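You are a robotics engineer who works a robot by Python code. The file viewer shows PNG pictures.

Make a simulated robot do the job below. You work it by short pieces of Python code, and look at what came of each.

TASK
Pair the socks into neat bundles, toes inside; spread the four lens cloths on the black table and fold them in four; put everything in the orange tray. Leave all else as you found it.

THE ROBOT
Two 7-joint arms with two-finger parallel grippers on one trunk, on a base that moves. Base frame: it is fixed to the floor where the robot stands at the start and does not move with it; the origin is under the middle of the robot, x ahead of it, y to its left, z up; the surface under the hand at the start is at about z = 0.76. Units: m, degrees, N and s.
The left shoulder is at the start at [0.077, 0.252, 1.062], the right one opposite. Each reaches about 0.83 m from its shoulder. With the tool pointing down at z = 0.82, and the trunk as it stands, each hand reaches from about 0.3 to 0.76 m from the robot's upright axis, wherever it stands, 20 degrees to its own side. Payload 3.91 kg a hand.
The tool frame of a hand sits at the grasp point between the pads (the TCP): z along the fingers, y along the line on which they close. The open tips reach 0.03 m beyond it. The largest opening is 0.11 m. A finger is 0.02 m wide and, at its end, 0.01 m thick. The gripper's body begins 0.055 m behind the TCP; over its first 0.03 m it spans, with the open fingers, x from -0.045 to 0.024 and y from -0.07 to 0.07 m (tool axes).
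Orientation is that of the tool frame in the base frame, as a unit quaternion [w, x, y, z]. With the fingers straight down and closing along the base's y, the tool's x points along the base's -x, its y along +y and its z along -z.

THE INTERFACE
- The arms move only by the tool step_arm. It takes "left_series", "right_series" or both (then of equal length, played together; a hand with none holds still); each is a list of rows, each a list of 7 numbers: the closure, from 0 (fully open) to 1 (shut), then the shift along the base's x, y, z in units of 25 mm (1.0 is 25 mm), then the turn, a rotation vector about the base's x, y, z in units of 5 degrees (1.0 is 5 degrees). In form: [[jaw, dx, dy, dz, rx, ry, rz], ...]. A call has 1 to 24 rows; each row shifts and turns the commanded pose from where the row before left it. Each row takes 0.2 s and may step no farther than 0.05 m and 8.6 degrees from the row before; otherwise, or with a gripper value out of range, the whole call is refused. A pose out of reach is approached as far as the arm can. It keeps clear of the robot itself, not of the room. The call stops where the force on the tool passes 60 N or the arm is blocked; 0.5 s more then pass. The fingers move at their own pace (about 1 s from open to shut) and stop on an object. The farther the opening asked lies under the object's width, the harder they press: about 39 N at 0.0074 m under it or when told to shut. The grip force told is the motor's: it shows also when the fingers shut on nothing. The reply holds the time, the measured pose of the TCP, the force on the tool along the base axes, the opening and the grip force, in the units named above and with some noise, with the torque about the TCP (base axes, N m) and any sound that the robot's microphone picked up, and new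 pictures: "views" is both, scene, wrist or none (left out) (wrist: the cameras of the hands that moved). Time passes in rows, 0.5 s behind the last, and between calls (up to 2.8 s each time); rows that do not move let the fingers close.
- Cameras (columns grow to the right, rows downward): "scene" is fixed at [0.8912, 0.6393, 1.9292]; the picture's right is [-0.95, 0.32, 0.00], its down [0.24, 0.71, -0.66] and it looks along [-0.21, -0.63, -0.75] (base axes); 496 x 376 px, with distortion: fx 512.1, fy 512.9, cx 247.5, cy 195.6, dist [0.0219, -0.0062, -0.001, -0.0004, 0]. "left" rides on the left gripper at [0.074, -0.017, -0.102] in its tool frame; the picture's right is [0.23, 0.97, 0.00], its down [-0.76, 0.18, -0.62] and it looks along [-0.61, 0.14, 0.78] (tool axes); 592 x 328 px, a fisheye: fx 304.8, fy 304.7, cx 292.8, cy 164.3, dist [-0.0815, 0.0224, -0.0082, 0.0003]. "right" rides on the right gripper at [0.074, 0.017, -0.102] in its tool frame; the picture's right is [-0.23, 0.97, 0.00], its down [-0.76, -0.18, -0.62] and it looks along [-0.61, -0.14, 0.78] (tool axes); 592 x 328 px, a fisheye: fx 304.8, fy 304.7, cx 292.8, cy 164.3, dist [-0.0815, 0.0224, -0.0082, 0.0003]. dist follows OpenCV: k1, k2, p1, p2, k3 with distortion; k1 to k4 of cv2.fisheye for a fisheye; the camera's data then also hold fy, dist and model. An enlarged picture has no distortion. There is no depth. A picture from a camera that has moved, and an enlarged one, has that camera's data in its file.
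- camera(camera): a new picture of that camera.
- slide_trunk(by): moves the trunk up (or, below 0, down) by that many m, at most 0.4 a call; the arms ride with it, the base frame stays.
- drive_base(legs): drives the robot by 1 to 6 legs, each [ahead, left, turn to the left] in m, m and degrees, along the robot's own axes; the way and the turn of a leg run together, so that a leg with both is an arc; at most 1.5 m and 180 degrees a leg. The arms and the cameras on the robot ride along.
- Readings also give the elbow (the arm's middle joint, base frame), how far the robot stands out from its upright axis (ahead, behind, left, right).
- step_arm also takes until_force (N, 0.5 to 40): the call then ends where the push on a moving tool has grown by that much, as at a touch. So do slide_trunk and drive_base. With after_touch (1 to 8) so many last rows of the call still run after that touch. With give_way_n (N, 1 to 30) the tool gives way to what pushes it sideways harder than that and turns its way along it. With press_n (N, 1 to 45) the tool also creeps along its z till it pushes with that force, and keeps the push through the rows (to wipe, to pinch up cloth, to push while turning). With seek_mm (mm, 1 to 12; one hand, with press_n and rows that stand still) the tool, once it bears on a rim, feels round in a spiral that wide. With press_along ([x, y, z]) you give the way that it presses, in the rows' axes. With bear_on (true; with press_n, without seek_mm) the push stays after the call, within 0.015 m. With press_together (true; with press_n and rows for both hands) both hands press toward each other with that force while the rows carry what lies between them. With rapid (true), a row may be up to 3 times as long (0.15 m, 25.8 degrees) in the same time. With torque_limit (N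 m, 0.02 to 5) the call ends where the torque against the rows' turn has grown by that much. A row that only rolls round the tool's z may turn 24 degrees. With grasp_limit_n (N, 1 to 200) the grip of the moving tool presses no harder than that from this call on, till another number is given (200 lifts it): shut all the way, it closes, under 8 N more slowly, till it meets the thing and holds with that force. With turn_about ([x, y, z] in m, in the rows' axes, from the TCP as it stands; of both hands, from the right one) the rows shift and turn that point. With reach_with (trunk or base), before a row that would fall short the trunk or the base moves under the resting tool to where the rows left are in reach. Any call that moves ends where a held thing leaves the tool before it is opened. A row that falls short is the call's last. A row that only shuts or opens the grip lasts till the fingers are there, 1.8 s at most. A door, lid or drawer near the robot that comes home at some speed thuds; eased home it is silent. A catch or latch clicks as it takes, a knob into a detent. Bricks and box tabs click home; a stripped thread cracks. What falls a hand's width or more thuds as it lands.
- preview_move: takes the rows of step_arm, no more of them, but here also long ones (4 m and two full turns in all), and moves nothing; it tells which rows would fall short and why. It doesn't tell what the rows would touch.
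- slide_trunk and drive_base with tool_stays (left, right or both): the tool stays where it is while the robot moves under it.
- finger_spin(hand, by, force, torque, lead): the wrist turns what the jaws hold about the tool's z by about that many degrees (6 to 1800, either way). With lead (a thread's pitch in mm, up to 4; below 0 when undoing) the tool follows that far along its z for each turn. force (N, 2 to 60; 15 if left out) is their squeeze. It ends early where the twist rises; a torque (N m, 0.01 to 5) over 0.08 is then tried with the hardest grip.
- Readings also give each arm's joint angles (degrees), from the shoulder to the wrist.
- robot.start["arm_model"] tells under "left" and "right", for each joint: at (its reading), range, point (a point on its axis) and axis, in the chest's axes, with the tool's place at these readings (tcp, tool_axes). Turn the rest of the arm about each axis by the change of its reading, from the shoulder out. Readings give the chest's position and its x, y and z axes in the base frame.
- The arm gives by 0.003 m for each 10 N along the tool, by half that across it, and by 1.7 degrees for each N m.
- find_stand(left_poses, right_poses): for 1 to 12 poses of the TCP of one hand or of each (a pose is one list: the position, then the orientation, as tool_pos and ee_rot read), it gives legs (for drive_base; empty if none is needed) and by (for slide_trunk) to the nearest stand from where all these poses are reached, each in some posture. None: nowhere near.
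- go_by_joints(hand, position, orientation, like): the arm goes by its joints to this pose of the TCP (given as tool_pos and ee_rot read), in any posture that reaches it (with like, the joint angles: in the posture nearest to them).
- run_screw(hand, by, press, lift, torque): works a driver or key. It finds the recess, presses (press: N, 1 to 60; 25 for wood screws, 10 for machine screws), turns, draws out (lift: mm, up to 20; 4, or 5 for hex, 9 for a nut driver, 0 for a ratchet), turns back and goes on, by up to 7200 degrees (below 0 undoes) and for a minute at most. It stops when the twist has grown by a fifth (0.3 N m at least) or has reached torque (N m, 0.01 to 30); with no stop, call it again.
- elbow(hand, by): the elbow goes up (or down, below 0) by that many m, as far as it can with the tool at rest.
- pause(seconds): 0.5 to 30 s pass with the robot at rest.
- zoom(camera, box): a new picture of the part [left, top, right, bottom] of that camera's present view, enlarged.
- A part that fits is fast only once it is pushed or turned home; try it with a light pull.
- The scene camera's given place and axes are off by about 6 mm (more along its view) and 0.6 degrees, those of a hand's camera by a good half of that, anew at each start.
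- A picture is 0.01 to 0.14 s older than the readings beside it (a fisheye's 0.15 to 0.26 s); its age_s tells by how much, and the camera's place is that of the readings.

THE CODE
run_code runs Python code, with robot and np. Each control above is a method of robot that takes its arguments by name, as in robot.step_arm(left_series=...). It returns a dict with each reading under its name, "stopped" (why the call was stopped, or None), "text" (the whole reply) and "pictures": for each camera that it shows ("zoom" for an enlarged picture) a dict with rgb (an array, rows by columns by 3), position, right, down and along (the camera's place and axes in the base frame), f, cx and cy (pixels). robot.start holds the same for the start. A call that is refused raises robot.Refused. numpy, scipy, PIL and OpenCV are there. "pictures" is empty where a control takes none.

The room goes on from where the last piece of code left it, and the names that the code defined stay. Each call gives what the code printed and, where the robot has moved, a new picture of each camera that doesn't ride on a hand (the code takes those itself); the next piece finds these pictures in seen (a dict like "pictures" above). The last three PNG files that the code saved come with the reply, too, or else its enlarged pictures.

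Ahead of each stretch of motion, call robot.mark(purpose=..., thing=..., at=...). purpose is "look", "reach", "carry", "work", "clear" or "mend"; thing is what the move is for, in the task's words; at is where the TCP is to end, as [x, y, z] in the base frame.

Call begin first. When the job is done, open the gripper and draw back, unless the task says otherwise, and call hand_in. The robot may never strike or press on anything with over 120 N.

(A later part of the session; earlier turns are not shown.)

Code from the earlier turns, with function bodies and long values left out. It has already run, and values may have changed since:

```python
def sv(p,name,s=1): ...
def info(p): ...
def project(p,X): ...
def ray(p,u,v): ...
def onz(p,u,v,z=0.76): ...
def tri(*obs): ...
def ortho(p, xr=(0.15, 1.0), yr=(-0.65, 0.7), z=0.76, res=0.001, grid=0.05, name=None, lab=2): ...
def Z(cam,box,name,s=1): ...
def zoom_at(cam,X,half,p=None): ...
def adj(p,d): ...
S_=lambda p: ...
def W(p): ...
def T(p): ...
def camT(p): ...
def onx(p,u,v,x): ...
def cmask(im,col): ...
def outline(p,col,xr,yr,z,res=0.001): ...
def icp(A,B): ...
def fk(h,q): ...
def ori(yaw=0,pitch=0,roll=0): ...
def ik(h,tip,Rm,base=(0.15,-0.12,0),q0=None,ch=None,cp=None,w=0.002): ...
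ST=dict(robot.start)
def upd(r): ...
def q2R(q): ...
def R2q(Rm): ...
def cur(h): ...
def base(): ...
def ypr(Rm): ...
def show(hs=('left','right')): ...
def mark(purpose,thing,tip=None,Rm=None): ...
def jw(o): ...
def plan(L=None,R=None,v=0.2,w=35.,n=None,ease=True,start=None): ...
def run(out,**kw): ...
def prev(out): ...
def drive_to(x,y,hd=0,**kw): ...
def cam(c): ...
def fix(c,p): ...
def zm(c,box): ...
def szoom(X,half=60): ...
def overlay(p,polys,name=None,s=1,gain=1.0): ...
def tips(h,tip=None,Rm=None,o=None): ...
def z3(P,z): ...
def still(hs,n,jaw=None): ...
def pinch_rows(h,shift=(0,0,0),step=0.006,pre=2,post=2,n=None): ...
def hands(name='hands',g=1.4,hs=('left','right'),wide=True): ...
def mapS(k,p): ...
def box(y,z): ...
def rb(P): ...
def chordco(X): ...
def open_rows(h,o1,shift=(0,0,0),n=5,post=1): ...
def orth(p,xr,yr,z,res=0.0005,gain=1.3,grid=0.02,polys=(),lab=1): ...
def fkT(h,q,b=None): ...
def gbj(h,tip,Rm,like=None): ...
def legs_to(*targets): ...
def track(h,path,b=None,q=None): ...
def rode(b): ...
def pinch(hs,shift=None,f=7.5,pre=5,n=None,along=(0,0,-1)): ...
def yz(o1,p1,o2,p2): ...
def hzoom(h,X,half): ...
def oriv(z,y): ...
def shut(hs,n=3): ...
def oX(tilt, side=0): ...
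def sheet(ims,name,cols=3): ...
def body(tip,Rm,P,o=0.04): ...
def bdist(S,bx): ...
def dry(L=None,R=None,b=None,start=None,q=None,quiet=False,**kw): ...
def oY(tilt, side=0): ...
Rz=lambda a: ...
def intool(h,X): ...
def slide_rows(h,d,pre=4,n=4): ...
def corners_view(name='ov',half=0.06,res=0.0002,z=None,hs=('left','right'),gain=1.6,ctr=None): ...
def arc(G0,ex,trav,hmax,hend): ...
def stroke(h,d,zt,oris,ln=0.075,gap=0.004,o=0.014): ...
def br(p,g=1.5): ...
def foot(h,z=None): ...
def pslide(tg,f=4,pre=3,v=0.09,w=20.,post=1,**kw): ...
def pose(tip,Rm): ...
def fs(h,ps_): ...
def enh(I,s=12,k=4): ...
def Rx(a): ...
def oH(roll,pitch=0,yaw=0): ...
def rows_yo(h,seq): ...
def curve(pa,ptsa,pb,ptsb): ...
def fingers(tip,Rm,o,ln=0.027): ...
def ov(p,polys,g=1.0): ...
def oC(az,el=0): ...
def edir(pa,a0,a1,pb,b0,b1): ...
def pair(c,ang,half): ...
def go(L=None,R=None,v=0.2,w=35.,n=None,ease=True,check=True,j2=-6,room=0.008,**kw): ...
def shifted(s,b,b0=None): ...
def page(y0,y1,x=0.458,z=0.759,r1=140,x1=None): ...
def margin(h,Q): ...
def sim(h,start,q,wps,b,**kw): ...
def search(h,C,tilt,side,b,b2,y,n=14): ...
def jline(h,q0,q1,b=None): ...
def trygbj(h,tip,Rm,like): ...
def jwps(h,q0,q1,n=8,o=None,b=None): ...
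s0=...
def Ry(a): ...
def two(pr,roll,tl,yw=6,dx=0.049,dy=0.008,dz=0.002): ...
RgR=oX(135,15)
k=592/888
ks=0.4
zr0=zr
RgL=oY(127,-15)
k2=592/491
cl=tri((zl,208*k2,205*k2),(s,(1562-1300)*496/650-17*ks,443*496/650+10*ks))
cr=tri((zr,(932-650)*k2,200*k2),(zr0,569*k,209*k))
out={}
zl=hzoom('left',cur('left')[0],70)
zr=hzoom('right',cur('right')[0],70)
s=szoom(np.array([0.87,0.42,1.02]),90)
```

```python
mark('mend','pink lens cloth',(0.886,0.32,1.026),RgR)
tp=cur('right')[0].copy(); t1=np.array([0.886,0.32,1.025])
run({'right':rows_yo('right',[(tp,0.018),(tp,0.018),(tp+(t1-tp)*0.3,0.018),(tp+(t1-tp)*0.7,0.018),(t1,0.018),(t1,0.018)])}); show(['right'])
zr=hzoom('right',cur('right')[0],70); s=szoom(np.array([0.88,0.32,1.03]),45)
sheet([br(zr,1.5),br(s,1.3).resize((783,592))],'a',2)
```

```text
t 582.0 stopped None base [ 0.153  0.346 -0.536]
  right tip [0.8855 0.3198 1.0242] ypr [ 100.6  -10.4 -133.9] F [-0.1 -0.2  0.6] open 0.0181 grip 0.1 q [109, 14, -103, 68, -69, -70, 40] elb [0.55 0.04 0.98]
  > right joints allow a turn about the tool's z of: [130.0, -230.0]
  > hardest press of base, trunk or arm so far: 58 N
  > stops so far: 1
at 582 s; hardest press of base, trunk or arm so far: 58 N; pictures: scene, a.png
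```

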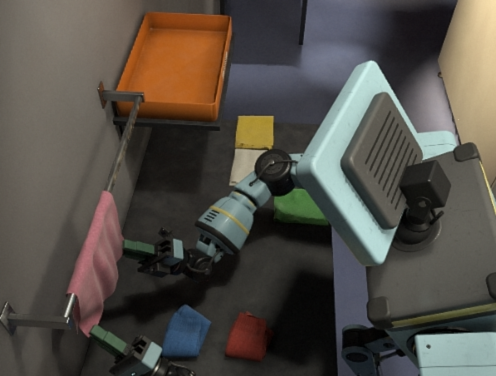

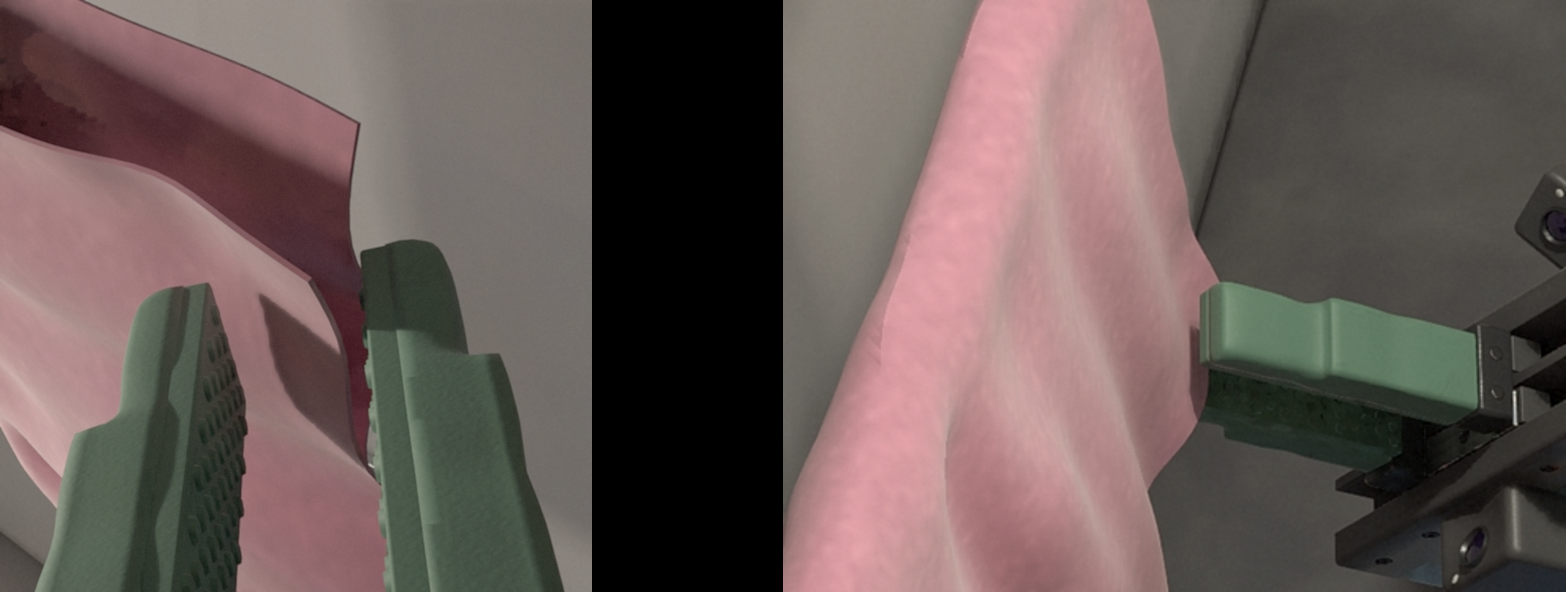

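```python
tp,Rm=cur('right'); tp=tp.copy()
for x in(0.875,0.88,0.885,0.89):
    c=onx(zr,311,277,x); print(c.round(4),(Rm.T@(c-tp)).round(4))
dv=np.array([0.002,0,0.005])
mark('reach','pink lens cloth',tp+dv,RgR)
run({'right':rows_yo('right',[(tp+dv*0.6,0.018),(tp+dv,0.018),(tp+dv,0.0),(tp+dv,0.0),(tp+dv,0.0),(tp+dv,0.0)])}); show(['right'])
zr=hzoom('right',cur('right')[0],70); s=szoom(np.array([0.88,0.32,1.03]),45)
sheet([br(zr,1.5),br(s,1.3).resize((783,592))],'a',2)
```

```text
[0.875  0.2948 1.006 ] [ 0.0189  0.0055 -0.026 ]
[0.88   0.3024 1.0124] [ 0.0137  0.0045 -0.0163]
[0.885  0.3099 1.0187] [ 0.0085  0.0035 -0.0066]
[0.89   0.3174 1.0251] [0.0033 0.0025 0.0031]
t 583.9 stopped None base [ 0.153  0.346 -0.536]
  right tip [0.8882 0.32   1.0302] ypr [ 100.6  -10.4 -133.9] F [-0.5 -0.   0.8] open 0.0019 grip 38.7 q [110, 14, -102, 68, -69, -70, 40] elb [0.55 0.04 0.98]
  > right joints allow a turn about the tool's z of: [130.0, -230.0]
  > hardest press of base, trunk or arm so far: 58 N
  > stops so far: 1
at 584 s; hardest press of base, trunk or arm so far: 58 N; pictures: scene, a.png
```

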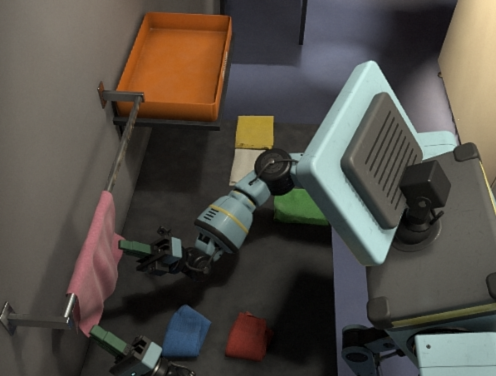

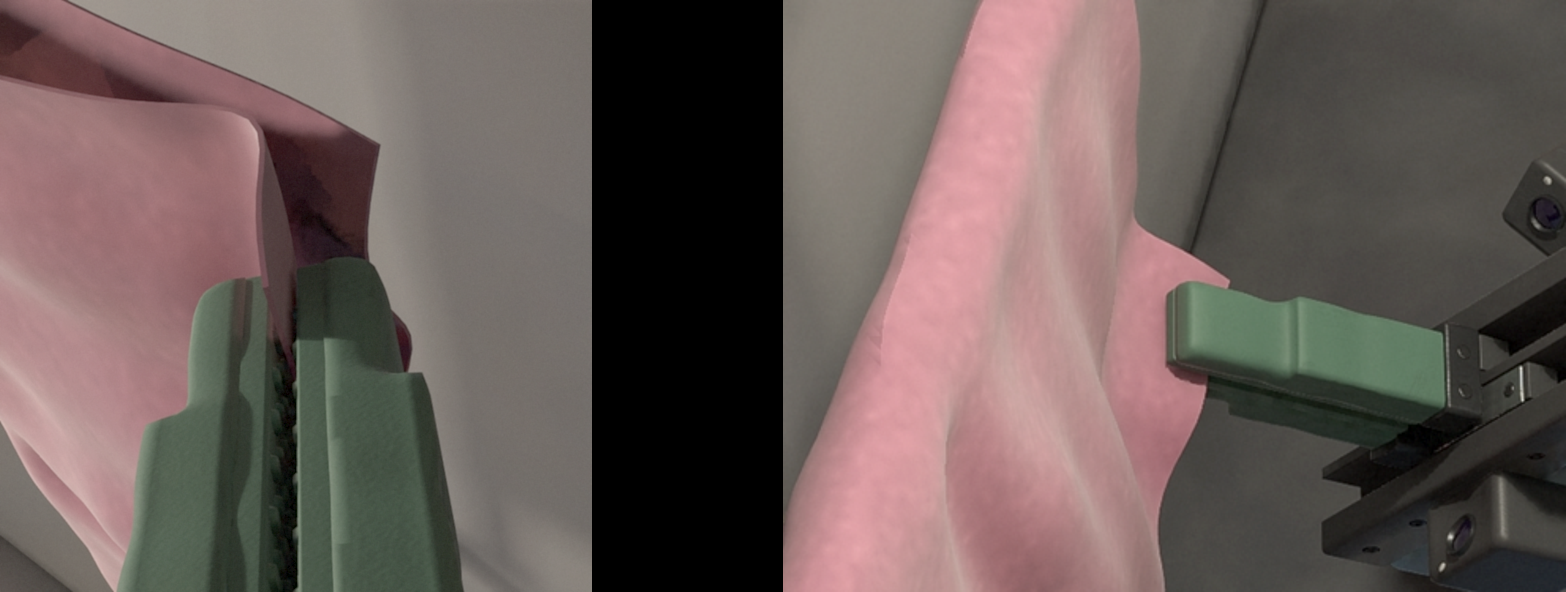

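```python
def both(x,z,tilt,yc,sp=0.206,side=15,dzl=0.002): return ((x,yc+sp/2,z+dzl),oY(tilt,-side)),((x,yc-sp/2,z),oX(tilt,side))
A=[both(0.872,1.07,120,0.42),both(0.865,1.115,105,0.415)]
d=dry(L=[a[0] for a in A],R=[a[1] for a in A],v=0.12)
bb=(-0.015,0.115,0); 
Wp=[(.715,1.085,80),(.708,1.055,66),(.668,1.02,56),(.58,.94,47),(.48,.84,38),(.43,.792,32),(.41,.775,30)]
B=[both(x,z,t,0.177) for x,z,t in Wp]
d2=dry(L=[a[0] for a in B],R=[a[1] for a in B],b=bb,v=0.13,**shifted(d,bb)); print(d2['q'])
```

```text
left n 7 err 0.0001 min [106, 38, -95, 83, -73, -58, 13] max [124, 48, -92, 107, -21, -46, 46] elb [0.48 0.82 1.07] {'rail': 0.053}
right n 7 err 0.0001 min [109, 13, -103, 67, -69, -70, 7] max [124, 26, -92, 99, -17, -59, 41] elb [ 0.54 -0.03  1.07] {'rail': 0.053}
   hand-hand 0.168
left n 24 err 0.0001 min [124, 42, -122, 100, -21, -59, -17] max [148, 55, -93, 142, 59, -41, 13] elb [0.28 0.62 1.07] {}
right n 24 err 0.0001 min [115, 26, -105, 93, -17, -76, -13] max [135, 32, -92, 134, 51, -55, 19] elb [ 0.36 -0.28  1.02] {}
   hand-hand 0.171
{'left': array([ 128.5419,   54.8185, -121.8508,  142.4513,   36.1663,  -58.905 ,   10.7691]), 'right': array([ 114.6715,   30.5576, -105.1063,  134.3148,   38.4384,  -76.0328,   18.7555])}
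at 584 s; hardest press of base, trunk or arm so far: 58 N; pictures: none, as the robot has not moved
```

```python
mark('carry','pink lens cloth',(0.41,0.074,0.775),oX(30,15))
go(L=[a[0] for a in A],R=[a[1] for a in A],v=0.12)
drive_to(-0.035,0.125,0); show()
pl=cam('left'); pr=cam('right'); s=szoom(np.array([0.7,0.22,0.95]),130)
sheet([br(pl,1.4),br(pr,1.4),br(s,1.3).resize((783,592))],'a',3)
```

```text
t 588.8 stopped None base [-0.038  0.125  0.164]
  left tip [0.6768 0.3028 1.1167] ypr [-104.4   -3.8  104.6] F [4.  1.1 6.9] open 0.0016 grip 38.5 q [125, 48, -93, 108, -21, -46, 13] elb [0.29 0.61 1.07]
  right tip [0.6772 0.0972 1.1145] ypr [ 105.4   -4.1 -104.8] F [-0.4  0.2  0.4] open 0.0019 grip 39.0 q [124, 27, -93, 100, -18, -59, 8] elb [ 0.35 -0.25  1.07]
  > hardest press of base, trunk or arm so far: 58 N
  > stops so far: 1
at 591 s; hardest press of base, trunk or arm so far: 58 N; pictures: scene, a.png
```

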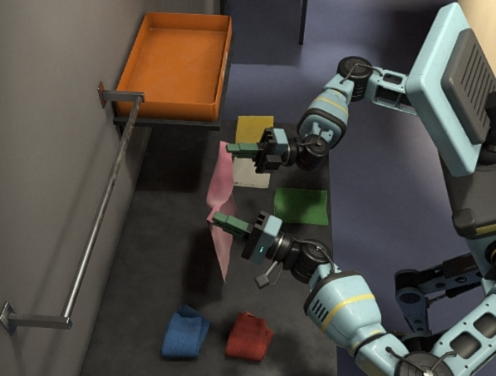

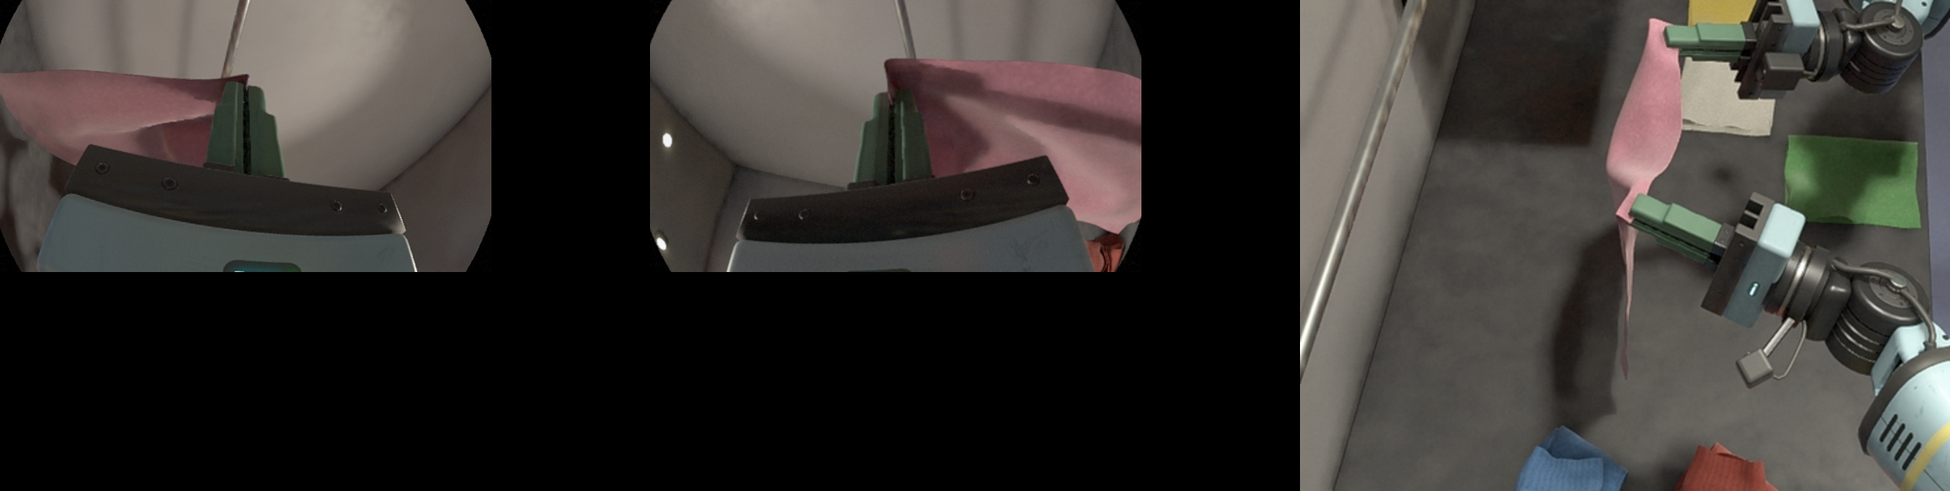

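```python
Wp=[(.705,1.085,80),(.705,1.055,66),(.668,1.02,56),(.58,.94,47),(.48,.84,38),(.43,.792,32),(.41,.775,30)]
B=[both(x,z,t,0.177,sp=0.213,dzl=0.004) for x,z,t in Wp]
d2=dry(L=[a[0] for a in B],R=[a[1] for a in B],v=0.13); print(d2['q'])
mark('work','pink lens cloth',B[-1][1][0],B[-1][1][1])
go(L=[a[0] for a in B],R=[a[1] for a in B],v=0.13); show()
pl=cam('left'); pr=cam('right'); s=szoom(np.array([0.56,0.17,0.77]),100)
sheet([br(pl,1.4),br(pr,1.4),orth(s,(0.36,0.78),(-0.02,0.38),0.762,res=0.0007)],'a',3)
```

```text
left n 24 err 0.0001 min [125, 38, -123, 94, -21, -56, -19] max [149, 52, -93, 138, 61, -38, 14] elb [0.26 0.62 1.08] {}
right n 24 err 0.0001 min [118, 26, -107, 89, -18, -71, -15] max [137, 34, -93, 132, 53, -50, 17] elb [ 0.33 -0.28  1.03] {}
   hand-hand 0.172
{'left': array([ 131.0377,   51.6178, -122.6094,  138.1635,   39.2168,  -56.0249,   10.2965]), 'right': array([ 118.0121,   33.3138, -107.4647,  131.9824,   40.1355,  -70.5373,   16.5066])}
t 597.9 stopped None base [-0.038  0.125  0.164]
  left tip [0.4093 0.2832 0.7793] ypr [-97.8  12.7  31. ] F [ 2.  -0.6  2.9] open 0.0016 grip 39.3 q [130, 52, -121, 139, 39, -58, 10] elb [0.27 0.63 1.08]
  right tip [0.4099 0.0704 0.7756] ypr [ 97.7  12.7 -30.8] F [ 0.3  1.2 -0.3] open 0.0019 grip 39.1 q [118, 34, -106, 133, 40, -72, 16] elb [ 0.34 -0.29  1.03]
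  > left joints allow a turn about the tool's z of: [200.0, -260.0]
  > right joints allow a turn about the tool's z of: [240.0, -230.0]
  > hardest press of base, trunk or arm so far: 58 N
  > stops so far: 1
at 598 s; hardest press of base, trunk or arm so far: 58 N; pictures: scene, a.png
```

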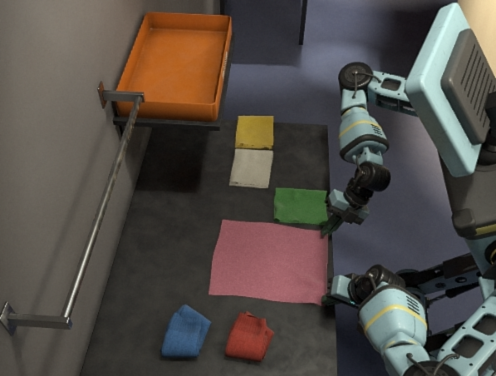

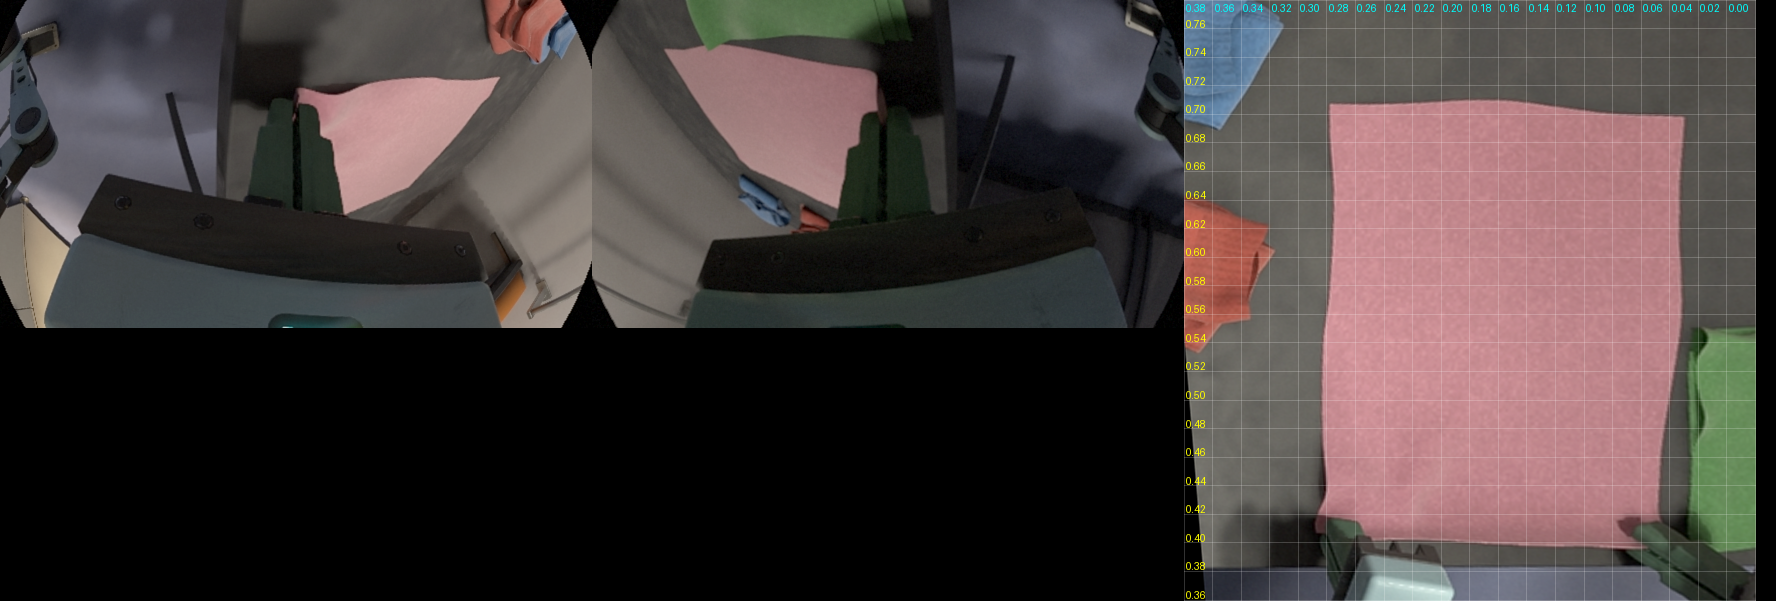

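```python
import itertools
def rel_test(bb,far,yawn,yawf):
    near='left' if far=='right' else 'right'
    tg={far:((0.672,0.157,0.765),ori(yawf)),near:((0.428,0.168,0.765),ori(yawn))}
    res=[];Bd={}
    for h in('left','right'):
        q0=np.array(ST[h+'_joint angles'],float); q0[6]=0
        best=None
        for j7 in(-100,0,100):
            q0[6]=j7; q,e,P=ik(h,*tg[h],bb,q0)
            if best is None or e<best[1]-1e-4: best=(q,e,P)
        q,e,P=best; Bd[h]=body(np.array(tg[h][0]),tg[h][1],P); res.append((h,q.round().astype(int).tolist(),round(e,3)))
    a,c=Bd['left'],Bd['right']; hh=(np.linalg.norm(a[:,None,:3]-c[None,:,:3],axis=2)-a[:,None,3]-c[None,:,3]).min()
    print(bb,far,res,round(hh,3))
for bb in((0.03,0.125,0),(0.05,0.18,0),(0.05,0.25,0),(0.07,0.25,-10)): rel_test(bb,'left',0,180)
for bb in((0.03,0.125,0),(0.05,0.1,0),(0.05,0.05,10),(0.07,-0.02,20),(0.08,-0.08,28)): rel_test(bb,'right',0,180)
```

```text
(0.03, 0.125, 0) left [('left', [123, 0, -111, 47, 105, -75, -135], 0.0), ('right', [163, -22, -143, 104, -33, 29, -111], 0.0)] 0.034
(0.05, 0.18, 0) left [('left', [123, -7, -111, 44, 106, -76, -131], 0.0), ('right', [91, 15, -74, 116, 65, -109, 92], 0.0)] 0.047
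(0.05, 0.25, 0) left [('left', [114, -23, -90, 19, 84, -82, -138], 0.04), ('right', [94, 28, -76, 124, 69, -103, 90], 0.0)] 0.019
(0.07, 0.25, -10) left [('left', [125, 2, -112, 58, 104, -73, -116], 0.0), ('right', [95, 17, -78, 118, 68, -105, 86], 0.0)] 0.086
(0.03, 0.125, 0) right [('left', [160, -5, -143, 116, -60, 30, -96], 0.0), ('right', [113, -14, -85, 26, 80, -85, -140], 0.0)] 0.029
(0.05, 0.1, 0) right [('left', [98, 26, -80, 122, 71, -101, 92], 0.0), ('right', [115, -14, -94, 33, 88, -83, -133], 0.0)] 0.051
(0.05, 0.05, 10) right [('left', [157, -1, -141, 118, -68, 34, -101], 0.0), ('right', [117, -2, -96, 46, 90, -82, -122], 0.0)] 0.083
(0.07, -0.02, 20) right [('left', [157, 0, -141, 117, -67, 34, -113], 0.0), ('right', [112, 6, -85, 56, 79, -87, -110], 0.0)] 0.105
(0.08, -0.08, 28) right [('left', [93, 22, -72, 112, 67, -105, 55], 0.0), ('right', [112, 9, -85, 57, 79, -87, -104], 0.0)] 0.114
at 598 s; hardest press of base, trunk or arm so far: 58 N; pictures: none, as the robot has not moved
```

```python
bn=(0.065,0.0,16); b0=base()
def carry_back(tip,Rm,bn,b0):
    r=Rz(-bn[2])@(np.array(tip,float)-[bn[0],bn[1],0]); return Rz(b0[2])@r+[b0[0],b0[1],0], Rz(b0[2]-bn[2])@Rm
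tL=carry_back((0.428,0.168,0.835),ori(0),bn,b0); tR=carry_back((0.672,0.15,0.835),ori(180),bn,b0)
pL,RL=cur('left'); pR,RR=cur('right'); pL=pL.copy(); pR=pR.copy()
Lw=[(pL+[-0.02,0.003,0.018],RL,0.012),(pL+[-0.03,0,0.045],oY(22,-12),0.016),((0.37,0.235,0.835),Ry(-10)@ori(-55),0.032),(tL[0],tL[1],0.048)]
Rw=[(pR+[-0.02,-0.003,0.018],RR,0.012),(pR+[-0.02,-0.01,0.05],oX(22,12),0.016),((0.49,0.07,0.84),Ry(-10)@ori(125),0.032),(tR[0],tR[1],0.048)]
d=dry(L=Lw,R=Rw,v=0.18,w=40); print(d['q'],tL[0],tR[0])
```

```text
left n 14 err 0.0001 min [130, 24, -121, 120, 39, -76, 7] max [140, 53, -106, 143, 96, -57, 78] elb [0.35 0.49 1.13] {}
right n 14 err 0.0001 min [117, 4, -107, 56, 40, -85, -113] max [131, 34, -99, 136, 98, -71, 17] elb [ 0.37 -0.12  1.08] {}
   hand-hand 0.084
{'left': array([ 135.998 ,   23.9609, -105.5129,  120.3219,   96.1585,  -75.3114,   77.8434]), 'right': array([ 125.8775,    3.7349,  -99.0897,   55.8437,   98.0029,  -84.7527, -112.5498])} [0.3571 0.1871 0.835 ] [0.587  0.1032 0.835 ]
at 598 s; hardest press of base, trunk or arm so far: 58 N; pictures: none, as the robot has not moved
```

```python
mark('clear','pink lens cloth',Rw[1][0],Rw[1][1])
run({h:rows_yo(h,[(cur(h)[0],0.012)]*2) for h in('left','right')})
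go(L=Lw,R=Rw,v=0.18,w=40)
s0=szoom(np.array([0.56,0.17,0.77]),100)
mark('reach','pink lens cloth',(0.672,0.15,0.765),ori(180))
drive_to(*bn); show()
pl=cam('left'); pr=cam('right'); s=szoom(np.array([0.56,0.17,0.77]),100)
sheet([orth(s0,(0.36,0.76),(-0.02,0.36),0.762,res=0.0006),orth(pl,(0.36,0.76),(-0.02,0.36),0.766,res=0.0006),orth(pr,(0.36,0.76),(-0.02,0.36),0.761,res=0.0006)],'a',3)
```

```text
Traceback (most recent call last):
  File "code262", line 3, in <module>
    go(L=Lw,R=Rw,v=0.18,w=40)
    ~~^^^^^^^^^^^^^^^^^^^^^^^
  File "code166", line 9, in go
    return _go(L,R,v,w,n,ease,check,j2,**kw)
  File "code39", line 27, in go
    if t.strip()!='every row is in reach': raise RuntimeError('preview: '+t)
                                           ^^^^^^^^^^^^^^^^^^^^^^^^^^^^^^^^^
RuntimeError: preview: left hand would fall short: row 2 (row 2: joint 4 at its end (1 is at the shoulder); short by 0.005 m and 0.0 degrees; another posture of the arm reaches the last pose; with reach_with the robot looks for a place from which the rows are in reach)
at 599 s; hardest press of base, trunk or arm so far: 58 N; pictures: scene
```

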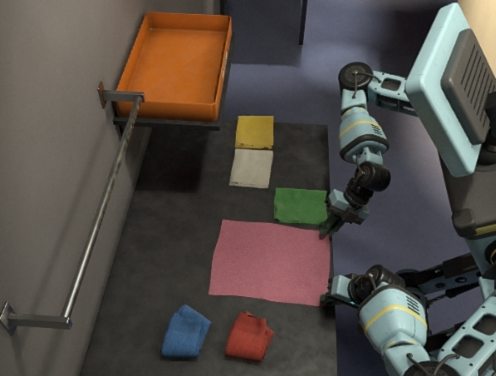

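```python
Lw=[(pL+[-0.012,0.003,0.018],oY(24,-15),0.012),(pL+[-0.02,0,0.043],oY(14,-12),0.016),((0.375,0.235,0.835),Ry(-6)@ori(-55),0.032),(tL[0],tL[1],0.048)]
go(L=Lw,R=Rw,v=0.18,w=40)
s0=szoom(np.array([0.56,0.17,0.77]),100)
mark('reach','pink lens cloth',(0.672,0.15,0.765),ori(180))
drive_to(*bn); show()
pl=cam('left'); pr=cam('right'); s=szoom(np.array([0.56,0.17,0.77]),100)
sheet([orth(s0,(0.36,0.76),(-0.02,0.36),0.762,res=0.0006),orth(pl,(0.36,0.76),(-0.02,0.36),0.766,res=0.0006),orth(pr,(0.36,0.76),(-0.02,0.36),0.761,res=0.0006)],'a',3)
```

```text
t 604.0 stopped None base [ 0.07   0.    15.964]
  left tip [0.4276 0.1663 0.8355] ypr [0.1 0.2 0.3] F [0.1 0.2 0.3] open 0.0475 grip 0.1 q [141, 22, -110, 121, 98, -71, 79] elb [0.34 0.44 1.15]
  right tip [0.6708 0.1472 0.835 ] ypr [179.7  -0.1  -0.1] F [ 0.2 -0.5  0.1] open 0.0478 grip 0.1 q [125, 5, -97, 58, 96, -85, -111] elb [ 0.53 -0.13  1.07]
  > hardest press of base, trunk or arm so far: 58 N
  > stops so far: 1
at 604 s; hardest press of base, trunk or arm so far: 58 N; pictures: scene, a.png
```

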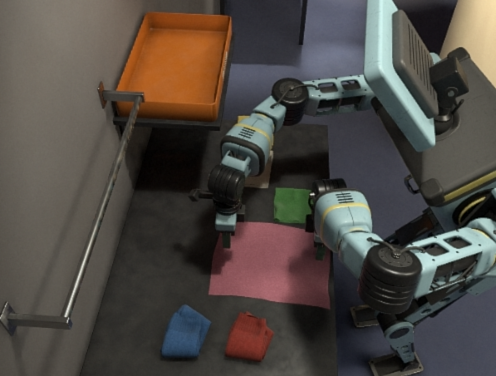

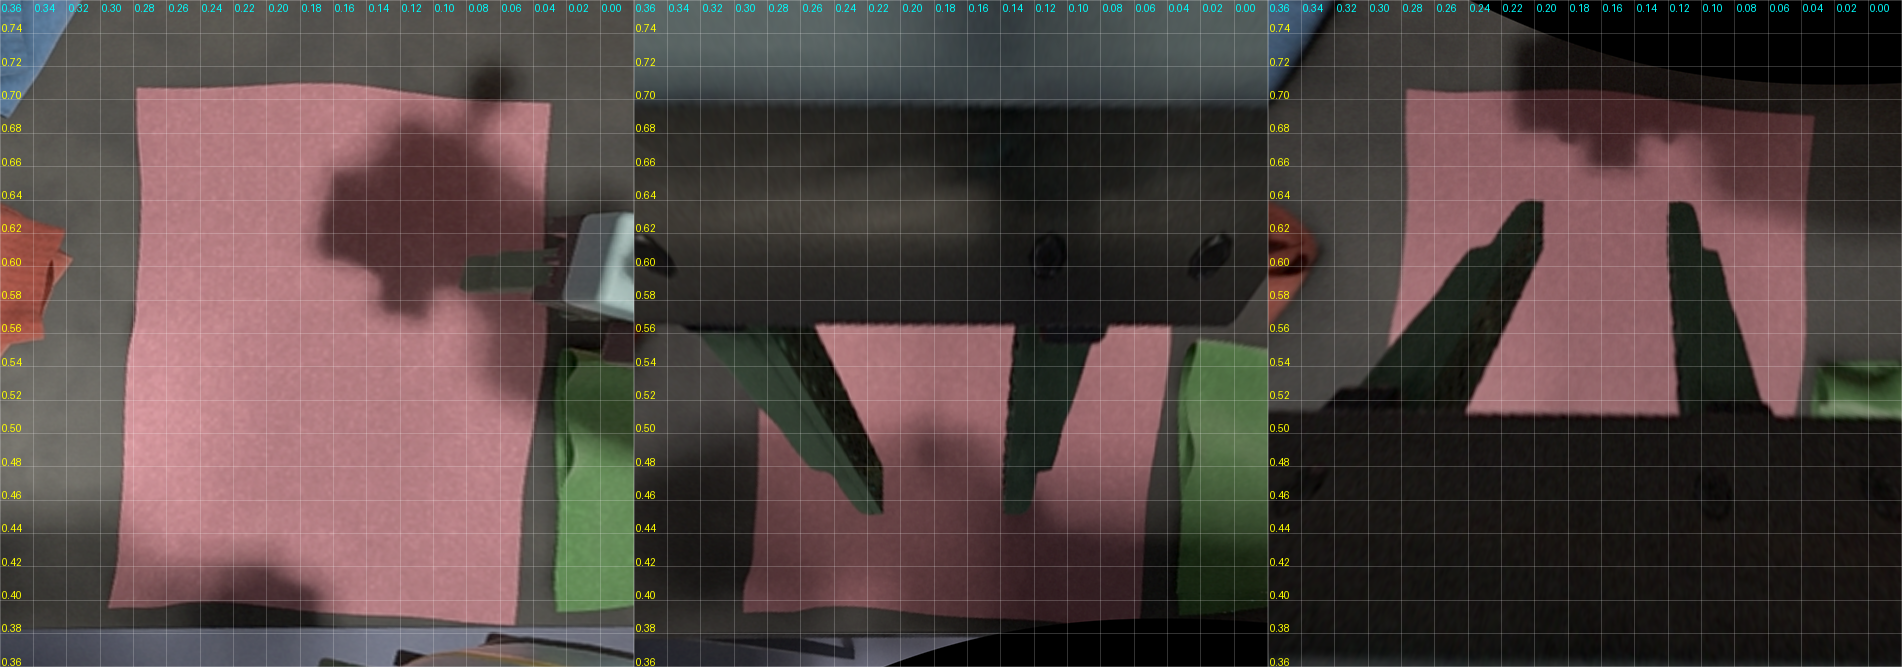

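```python
go(L=[((0.425,0.172,0.771),ori(-3))],R=[((0.671,0.1555,0.767),ori(177))],v=0.08)
pinch(['left','right'],f=8); show()
pl=cam('left'); pr=cam('right')
sheet([br(pl,1.5),br(pr,1.5)],'a',2)
```

```text
t 614.8 stopped None base [ 0.071 -0.    15.964]
  left tip [0.4254 0.1708 0.7648] ypr [-3.   0.3 -0.2] F [ 0.7 -0.6  9.6] open 0.0019 grip 15.5 q [133, 22, -116, 120, 87, -66, 78] elb [0.35 0.44 1.11]
  right tip [0.6714 0.1552 0.7605] ypr [177.1   0.2  -0.2] F [0.5 1.1 7. ] open 0.0019 grip 28.6 q [117, 2, -98, 52, 91, -80, -110] elb [ 0.53 -0.11  1.03]
  > left joints allow a turn about the tool's z of: [250.0, -90.0]
  > right joints allow a turn about the tool's z of: [280.0, -60.0]
  > hardest press of base, trunk or arm so far: 58 N
  > stops so far: 1
at 615 s; hardest press of base, trunk or arm so far: 58 N; pictures: scene, a.png
```

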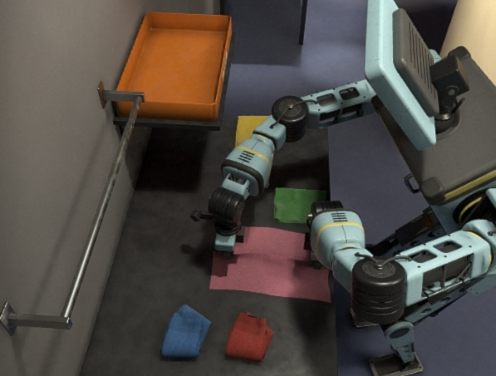

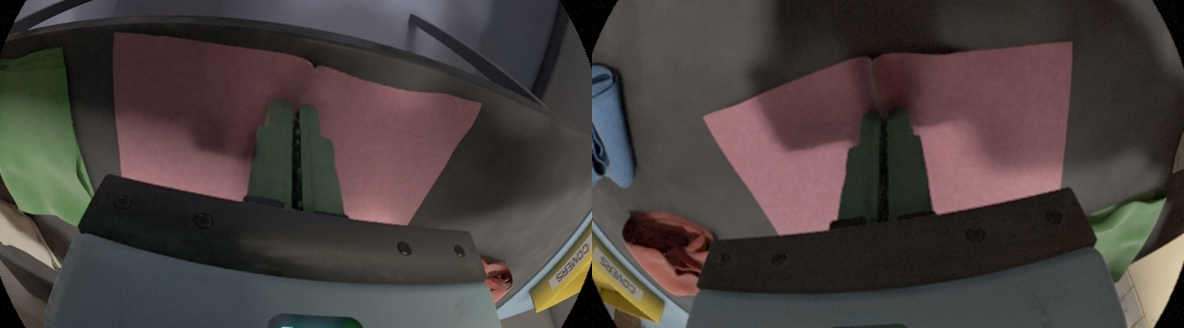

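```python
import linecache
keys=[k_ for k_ in linecache.cache if k_.startswith('code')]
keys.sort(key=lambda a:int(a[4:]))
print(len(keys))
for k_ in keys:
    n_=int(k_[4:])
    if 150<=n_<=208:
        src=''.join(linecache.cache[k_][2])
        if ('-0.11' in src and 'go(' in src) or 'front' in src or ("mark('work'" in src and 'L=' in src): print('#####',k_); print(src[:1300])
```

```text
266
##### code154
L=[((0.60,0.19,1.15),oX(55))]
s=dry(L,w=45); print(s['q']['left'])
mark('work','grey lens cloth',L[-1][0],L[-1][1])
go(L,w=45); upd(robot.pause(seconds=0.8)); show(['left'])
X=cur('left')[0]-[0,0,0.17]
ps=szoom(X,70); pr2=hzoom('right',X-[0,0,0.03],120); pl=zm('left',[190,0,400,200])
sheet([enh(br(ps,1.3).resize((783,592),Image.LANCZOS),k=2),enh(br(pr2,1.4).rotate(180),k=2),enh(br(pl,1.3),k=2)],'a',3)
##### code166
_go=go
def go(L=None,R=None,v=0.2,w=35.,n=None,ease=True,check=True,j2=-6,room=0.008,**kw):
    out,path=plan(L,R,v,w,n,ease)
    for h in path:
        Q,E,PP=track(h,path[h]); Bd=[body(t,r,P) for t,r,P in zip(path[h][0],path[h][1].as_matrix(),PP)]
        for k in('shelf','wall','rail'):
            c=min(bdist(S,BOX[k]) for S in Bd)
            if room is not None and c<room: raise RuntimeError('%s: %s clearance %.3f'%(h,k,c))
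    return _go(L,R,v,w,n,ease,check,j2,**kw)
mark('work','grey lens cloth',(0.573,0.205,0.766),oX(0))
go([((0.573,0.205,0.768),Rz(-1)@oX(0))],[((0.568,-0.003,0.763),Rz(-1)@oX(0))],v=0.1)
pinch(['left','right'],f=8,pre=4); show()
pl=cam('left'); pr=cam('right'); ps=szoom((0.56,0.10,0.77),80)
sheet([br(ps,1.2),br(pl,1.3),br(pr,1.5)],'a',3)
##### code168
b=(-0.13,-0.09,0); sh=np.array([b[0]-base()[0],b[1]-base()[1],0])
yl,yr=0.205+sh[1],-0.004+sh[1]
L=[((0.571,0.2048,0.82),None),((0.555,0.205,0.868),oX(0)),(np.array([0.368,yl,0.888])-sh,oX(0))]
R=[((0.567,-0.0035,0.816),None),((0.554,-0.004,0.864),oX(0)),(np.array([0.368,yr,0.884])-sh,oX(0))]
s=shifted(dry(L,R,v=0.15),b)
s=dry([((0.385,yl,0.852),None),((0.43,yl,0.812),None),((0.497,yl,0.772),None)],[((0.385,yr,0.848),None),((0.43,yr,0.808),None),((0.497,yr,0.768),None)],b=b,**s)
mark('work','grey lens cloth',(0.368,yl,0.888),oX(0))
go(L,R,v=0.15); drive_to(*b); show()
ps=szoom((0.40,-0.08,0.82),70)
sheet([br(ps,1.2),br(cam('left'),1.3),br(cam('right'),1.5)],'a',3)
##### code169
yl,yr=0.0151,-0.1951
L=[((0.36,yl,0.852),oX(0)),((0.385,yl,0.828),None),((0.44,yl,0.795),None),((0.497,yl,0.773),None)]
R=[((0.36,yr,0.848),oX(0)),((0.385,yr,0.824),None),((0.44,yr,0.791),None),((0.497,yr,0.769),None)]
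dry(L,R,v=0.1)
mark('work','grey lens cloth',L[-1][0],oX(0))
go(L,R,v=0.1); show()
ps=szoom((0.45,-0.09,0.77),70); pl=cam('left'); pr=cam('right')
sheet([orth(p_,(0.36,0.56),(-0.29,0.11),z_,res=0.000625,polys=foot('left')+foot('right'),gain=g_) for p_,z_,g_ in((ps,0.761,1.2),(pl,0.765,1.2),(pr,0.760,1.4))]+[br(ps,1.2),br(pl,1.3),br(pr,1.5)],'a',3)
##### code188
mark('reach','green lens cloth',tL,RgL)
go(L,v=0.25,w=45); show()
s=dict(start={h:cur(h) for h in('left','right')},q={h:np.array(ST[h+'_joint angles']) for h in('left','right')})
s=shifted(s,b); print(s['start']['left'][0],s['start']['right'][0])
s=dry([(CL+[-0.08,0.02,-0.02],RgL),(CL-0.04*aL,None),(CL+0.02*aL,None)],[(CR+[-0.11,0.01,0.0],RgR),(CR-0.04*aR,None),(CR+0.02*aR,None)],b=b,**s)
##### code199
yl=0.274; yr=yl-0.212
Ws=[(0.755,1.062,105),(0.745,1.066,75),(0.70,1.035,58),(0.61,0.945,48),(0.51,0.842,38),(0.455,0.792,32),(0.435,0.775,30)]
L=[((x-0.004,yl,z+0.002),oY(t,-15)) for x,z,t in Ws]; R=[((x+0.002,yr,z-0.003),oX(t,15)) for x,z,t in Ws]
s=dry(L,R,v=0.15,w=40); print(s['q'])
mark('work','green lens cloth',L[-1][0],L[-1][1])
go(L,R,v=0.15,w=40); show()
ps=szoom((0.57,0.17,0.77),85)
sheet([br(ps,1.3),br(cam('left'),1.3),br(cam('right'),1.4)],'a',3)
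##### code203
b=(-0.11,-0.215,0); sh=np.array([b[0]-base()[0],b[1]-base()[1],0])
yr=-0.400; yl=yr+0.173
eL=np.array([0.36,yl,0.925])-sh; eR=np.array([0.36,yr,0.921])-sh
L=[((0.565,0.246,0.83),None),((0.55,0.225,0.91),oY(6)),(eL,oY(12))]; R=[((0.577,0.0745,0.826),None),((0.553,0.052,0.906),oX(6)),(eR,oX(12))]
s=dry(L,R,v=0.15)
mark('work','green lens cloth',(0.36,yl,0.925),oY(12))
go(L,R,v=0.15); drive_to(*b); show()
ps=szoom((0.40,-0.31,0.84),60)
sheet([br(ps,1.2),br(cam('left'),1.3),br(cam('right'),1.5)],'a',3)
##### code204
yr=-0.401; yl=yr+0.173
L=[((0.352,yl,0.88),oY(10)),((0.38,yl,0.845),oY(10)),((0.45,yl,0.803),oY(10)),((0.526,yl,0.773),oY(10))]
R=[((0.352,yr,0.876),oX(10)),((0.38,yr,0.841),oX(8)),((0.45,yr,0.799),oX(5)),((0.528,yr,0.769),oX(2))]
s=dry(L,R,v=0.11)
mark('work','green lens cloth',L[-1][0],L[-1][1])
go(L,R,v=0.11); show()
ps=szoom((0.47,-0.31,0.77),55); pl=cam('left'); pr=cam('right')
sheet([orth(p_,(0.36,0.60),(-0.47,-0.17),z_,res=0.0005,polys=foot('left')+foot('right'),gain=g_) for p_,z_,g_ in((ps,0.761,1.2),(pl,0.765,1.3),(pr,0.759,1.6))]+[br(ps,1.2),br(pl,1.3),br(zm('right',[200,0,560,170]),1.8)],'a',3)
at 615 s; hardest press of base, trunk or arm so far: 58 N; pictures: none, as the robot has not moved
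```

```python
bn=(-0.11,-0.215,0); b0=base()
pL=cur('left')[0].copy(); pR=cur('right')[0].copy(); c0=(pL+pR)/2; half=np.linalg.norm((pR-pL)[:2])/2
a0=np.degrees(np.arctan2(*(pR-pL)[1::-1])); yr=-0.401
c1,_=carry_back((0.368,yr+half,0.91),np.eye(3),bn,b0); a1=-90+b0[2]
Lw=[];Rw=[]
for f,z_ in((0,0.815),(0.06,0.875),(0.3,0.908),(0.55,0.912),(0.8,0.912),(1,0.91)):
    c=c0+(c1-c0)*f; c[2]=z_; a=a0+(a1-a0)*f; e=np.array([np.cos(np.radians(a)),np.sin(np.radians(a)),0])
    Lw.append((c-half*e+[0,0,0.002],ori(a))); Rw.append((c+half*e-[0,0,0.002],ori(180+a)))
d=dry(L=Lw,R=Rw,v=0.15,w=35); print(d['q'],half,a0)
yl=yr+2*half
L2=[((0.36,yl,0.852),oY(0)),((0.385,yl,0.828),None),((0.44,yl,0.795),None),((0.497,yl,0.773),None)]
R2=[((0.36,yr,0.848),oX(0)),((0.385,yr,0.824),None),((0.44,yr,0.791),None),((0.497,yr,0.769),None)]
st={h:carry_back(*d['start'][h],b0,bn) for h in('left','right')}; print({h:st[h][0].round(3) for h in st})
d2=dry(L=L2,R=R2,b=bn,start=st,q=d['q'],v=0.1)
```

```text
left n 16 err 0.0002 min [133, 22, -116, 102, 88, -85, -13] max [146, 28, -99, 122, 107, -66, 78] elb [0.34 0.44 1.15] {}
right n 16 err 0.0001 min [117, 2, -98, 54, 91, -92, -110] max [136, 43, -93, 111, 101, -80, -23] elb [ 0.52 -0.35  1.12] {'shelf': -0.013}
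   hand-hand 0.107
{'left': array([139.1024,  22.7858, -98.5153, 102.0007, 104.8405, -85.0875, -12.571 ]), 'right': array([135.5889,  43.2839, -95.0597, 111.1862, 100.5519, -90.3715, -22.5111])} 0.12325588503091546 -3.621598230118354
{'left': array([ 0.368, -0.154,  0.912]), 'right': array([ 0.368, -0.401,  0.908])}
left n 14 err 0.0002 min [123, 11, -105, 67, 96, -85, -35] max [139, 23, -99, 105, 105, -77, -10] elb [0.3  0.07 1.06] {}
right n 14 err 0.0001 min [121, 29, -101, 77, 91, -90, -42] max [136, 44, -95, 114, 101, -79, -21] elb [ 0.27 -0.6   1.05] {}
   hand-hand 0.126
at 615 s; hardest press of base, trunk or arm so far: 58 N; pictures: none, as the robot has not moved
```

```python
pL1,_=carry_back((0.295,yl,0.912),np.eye(3),bn,b0)
Lw=[];Rw=[]
for f,z_,bk in((0,0.815,0),(0.06,0.875,0.012),(0.3,0.905,0.03),(0.55,0.908,0.03),(0.8,0.908,0.015),(1,0.908,0)):
    c=pL+(pL1-pL)*f-[bk,0,0]; c[2]=z_; a=a0+(a1-a0)*f; e=np.array([np.cos(np.radians(a)),np.sin(np.radians(a)),0])
    Lw.append((c+[0,0,0.002],ori(a))); Rw.append((c+2*half*e-[0,0,0.002],ori(180+a)))
d=dry(L=Lw,R=Rw,v=0.15,w=35); print(d['q'])
st={h:carry_back(*d['start'][h],b0,bn) for h in('left','right')}; print({h:st[h][0].round(3) for h in st})
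L2=[((0.345,yl,0.868),oY(0)),((0.385,yl,0.828),None),((0.44,yl,0.795),None),((0.497,yl,0.773),None)]
R2=[((0.345,yr,0.864),oX(0)),((0.385,yr,0.824),None),((0.44,yr,0.791),None),((0.497,yr,0.769),None)]
d2=dry(L=L2,R=R2,b=bn,start=st,q=d['q'],v=0.1)
```

```text
left n 16 err 0.0002 min [133, 22, -116, 117, 88, -83, 0] max [146, 27, -97, 126, 108, -66, 78] elb [0.33 0.46 1.16] {}
right n 16 err 0.0001 min [117, 2, -98, 54, 91, -91, -110] max [137, 48, -93, 127, 102, -80, -12] elb [ 0.5  -0.38  1.12] {'shelf': 0.01}
   hand-hand 0.107
{'left': array([140.7604,  25.1341, -97.2857, 117.074 , 105.3122, -83.1749,  -0.0353]), 'right': array([137.1156,  48.3056, -94.462 , 126.8832, 101.9249, -89.4493, -11.8854])}
{'left': array([ 0.295, -0.154,  0.91 ]), 'right': array([ 0.295, -0.401,  0.906])}
left n 15 err 0.0001 min [123, 11, -105, 67, 96, -83, -35] max [141, 25, -97, 117, 105, -77, 0] elb [0.3  0.07 1.06] {}
right n 15 err 0.0002 min [121, 29, -101, 77, 91, -89, -42] max [137, 48, -94, 127, 102, -79, -12] elb [ 0.27 -0.6   1.05] {}
   hand-hand 0.126
at 615 s; hardest press of base, trunk or arm so far: 58 N; pictures: none, as the robot has not moved
```

```python
Lw=[];Rw=[]
for f,z_,bk,dy in((0,0.815,0,0),(0.02,0.872,0.03,0.005),(0.22,0.897,0.065,0.015),(0.5,0.902,0.065,0.02),(0.78,0.905,0.04,0.012),(1,0.905,0,0)):
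    c=pL+(pL1-pL)*f+[-bk,dy,0]; c[2]=z_; a=a0+(a1-a0)*f; e=np.array([np.cos(np.radians(a)),np.sin(np.radians(a)),0])
    Lw.append((c+[0,0,0.002],ori(a))); Rw.append((c+2*half*e-[0,0,0.002],ori(180+a)))
d=dry(L=Lw,R=Rw,v=0.15,w=35); print(d['q'])
```

```text
left n 17 err 0.0002 min [133, 22, -116, 117, 88, -83, 0] max [147, 32, -98, 134, 107, -66, 78] elb [0.33 0.46 1.16] {}
right n 17 err 0.0001 min [117, 2, -98, 54, 91, -90, -110] max [137, 48, -93, 127, 101, -80, -12] elb [ 0.5  -0.38  1.12] {'shelf': 0.05}
   hand-hand 0.107
{'left': array([140.7857,  25.0852, -97.838 , 117.2045, 105.0838, -82.6485,   0.0066]), 'right': array([136.8434,  48.3137, -94.7202, 127.0034, 101.4978, -89.1656, -11.8097])}
at 615 s; hardest press of base, trunk or arm so far: 58 N; pictures: none, as the robot has not moved
```

```python
mark('work','pink lens cloth',(0.497,yr,0.769),oX(0))
go(L=Lw,R=Rw,v=0.15,w=35); show()
if not ST.get('stopped'):
    drive_to(*bn); show()
s=szoom((0.32,-0.28,0.84),65)
sheet([br(s,1.3).resize((783,592)),br(cam('left'),1.4),br(cam('right'),1.5)],'a',3)
```

```text
t 618.5 stopped None base [ 0.071 -0.    15.964]
  left tip [0.4436 0.1696 0.9034] ypr [-73.7  -0.5   0.3] F [0.1 0.4 0.1] open 0.0019 grip 15.0 q [141, 25, -98, 117, 105, -83, 1] elb [0.33 0.45 1.16]
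  right tip [ 0.5107 -0.0678  0.8987] ypr [106.   -0.4   0.2] F [ 0.2 -0.  -0.2] open 0.0019 grip 28.8 q [136, 48, -94, 127, 101, -90, -12] elb [ 0.5  -0.38  1.12]
  > left joints allow a turn about the tool's z of: [170.0, -180.0]
  > right joints allow a turn about the tool's z of: [190.0, -160.0]
  > hardest press of base, trunk or arm so far: 58 N
  > stops so far: 1
t 621.2 stopped None base [-0.114 -0.213 -1.136]
  left tip [ 0.2963 -0.1532  0.9023] ypr [-90.5  -0.4   0.2] F [0.3 0.3 0.3] open 0.0019 grip 16.1 q [141, 25, -98, 117, 104, -83, 0] elb [0.27 0.15 1.16]
  right tip [ 0.2926 -0.4005  0.8984] ypr [89.5 -0.1  0.3] F [ 0.5 -0.3 -0.2] open 0.0019 grip 28.5 q [136, 48, -94, 127, 101, -89, -12] elb [ 0.2  -0.69  1.12]
  > hardest press of base, trunk or arm so far: 58 N
  > stops so far: 1
at 623 s; hardest press of base, trunk or arm so far: 58 N; pictures: scene, a.png
```

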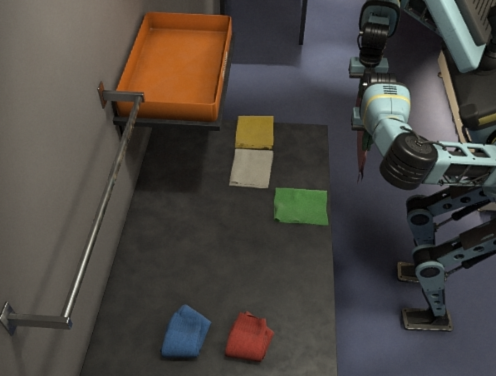

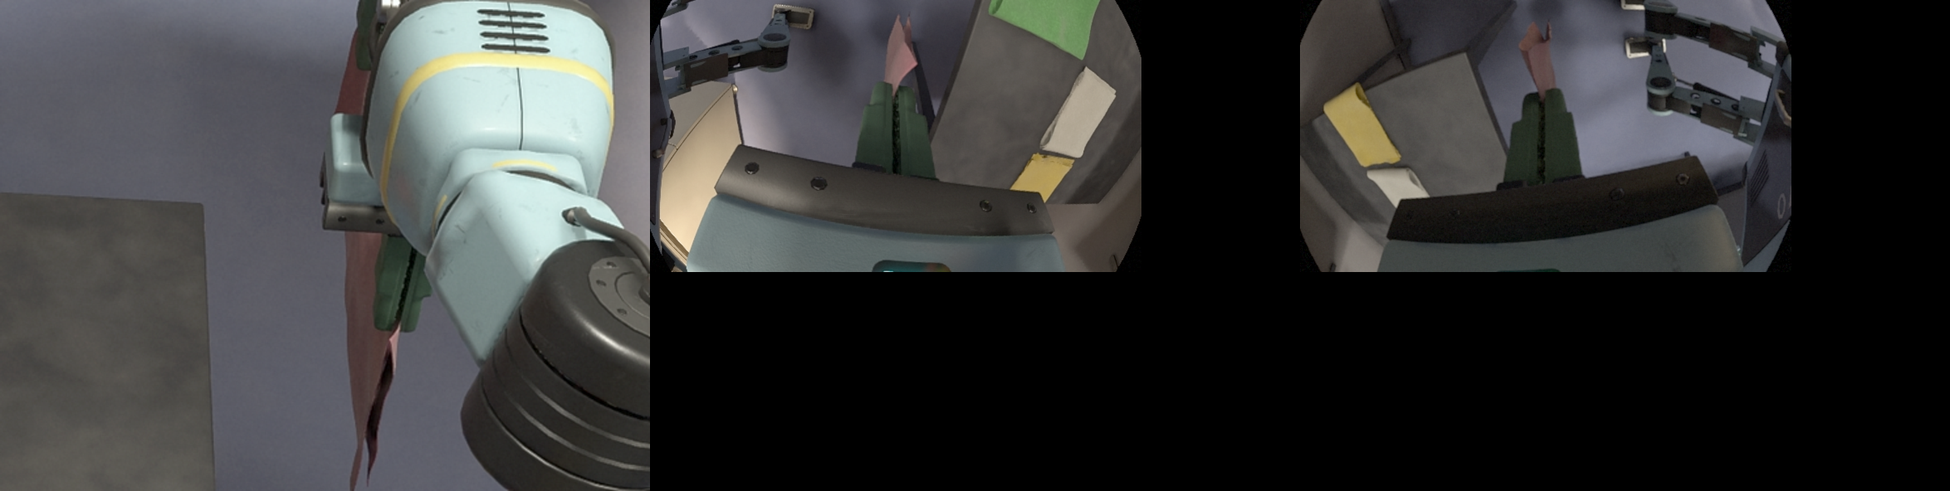

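```python
yr=-0.401; yl=yr+0.2473
L2=[((0.352,yl,0.85),oY(0)),((0.385,yl,0.828),None),((0.44,yl,0.795),None),((0.497,yl,0.773),None)]
R2=[((0.352,yr,0.846),oX(0)),((0.385,yr,0.824),None),((0.44,yr,0.791),None),((0.497,yr,0.769),None)]
go(L=L2,R=R2,v=0.1); show()
ps=szoom((0.45,-0.28,0.77),70); pl=cam('left'); pr=cam('right')
sheet([orth(p_,(0.36,0.56),(-0.48,-0.08),z_,res=0.000625,polys=foot('left')+foot('right'),gain=g_) for p_,z_,g_ in((ps,0.761,1.2),(pl,0.765,1.3),(pr,0.760,1.6))]+[br(ps,1.2),br(pl,1.3),br(zm('right',[200,0,560,170]),1.8)],'a',3)
```

```text
t 626.1 stopped None base [-0.112 -0.209 -1.336]
  left tip [ 0.4956 -0.1558  0.7734] ypr [-89.9   0.2   0. ] F [0.1 0.2 0.3] open 0.0019 grip 15.9 q [123, 12, -105, 67, 96, -77, -34] elb [0.3  0.07 1.06]
  right tip [ 0.4958 -0.4023  0.7685] ypr [89.7 -0.   0.2] F [ 0.  -0.5  0.1] open 0.0019 grip 29.1 q [120, 28, -100, 75, 91, -79, -44] elb [ 0.27 -0.6   1.05]
  > left joints allow a turn about the tool's z of: [130.0, -210.0]
  > right joints allow a turn about the tool's z of: [210.0, -120.0]
  > hardest press of base, trunk or arm so far: 58 N
  > stops so far: 1
at 626 s; hardest press of base, trunk or arm so far: 58 N; pictures: scene, a.png
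```

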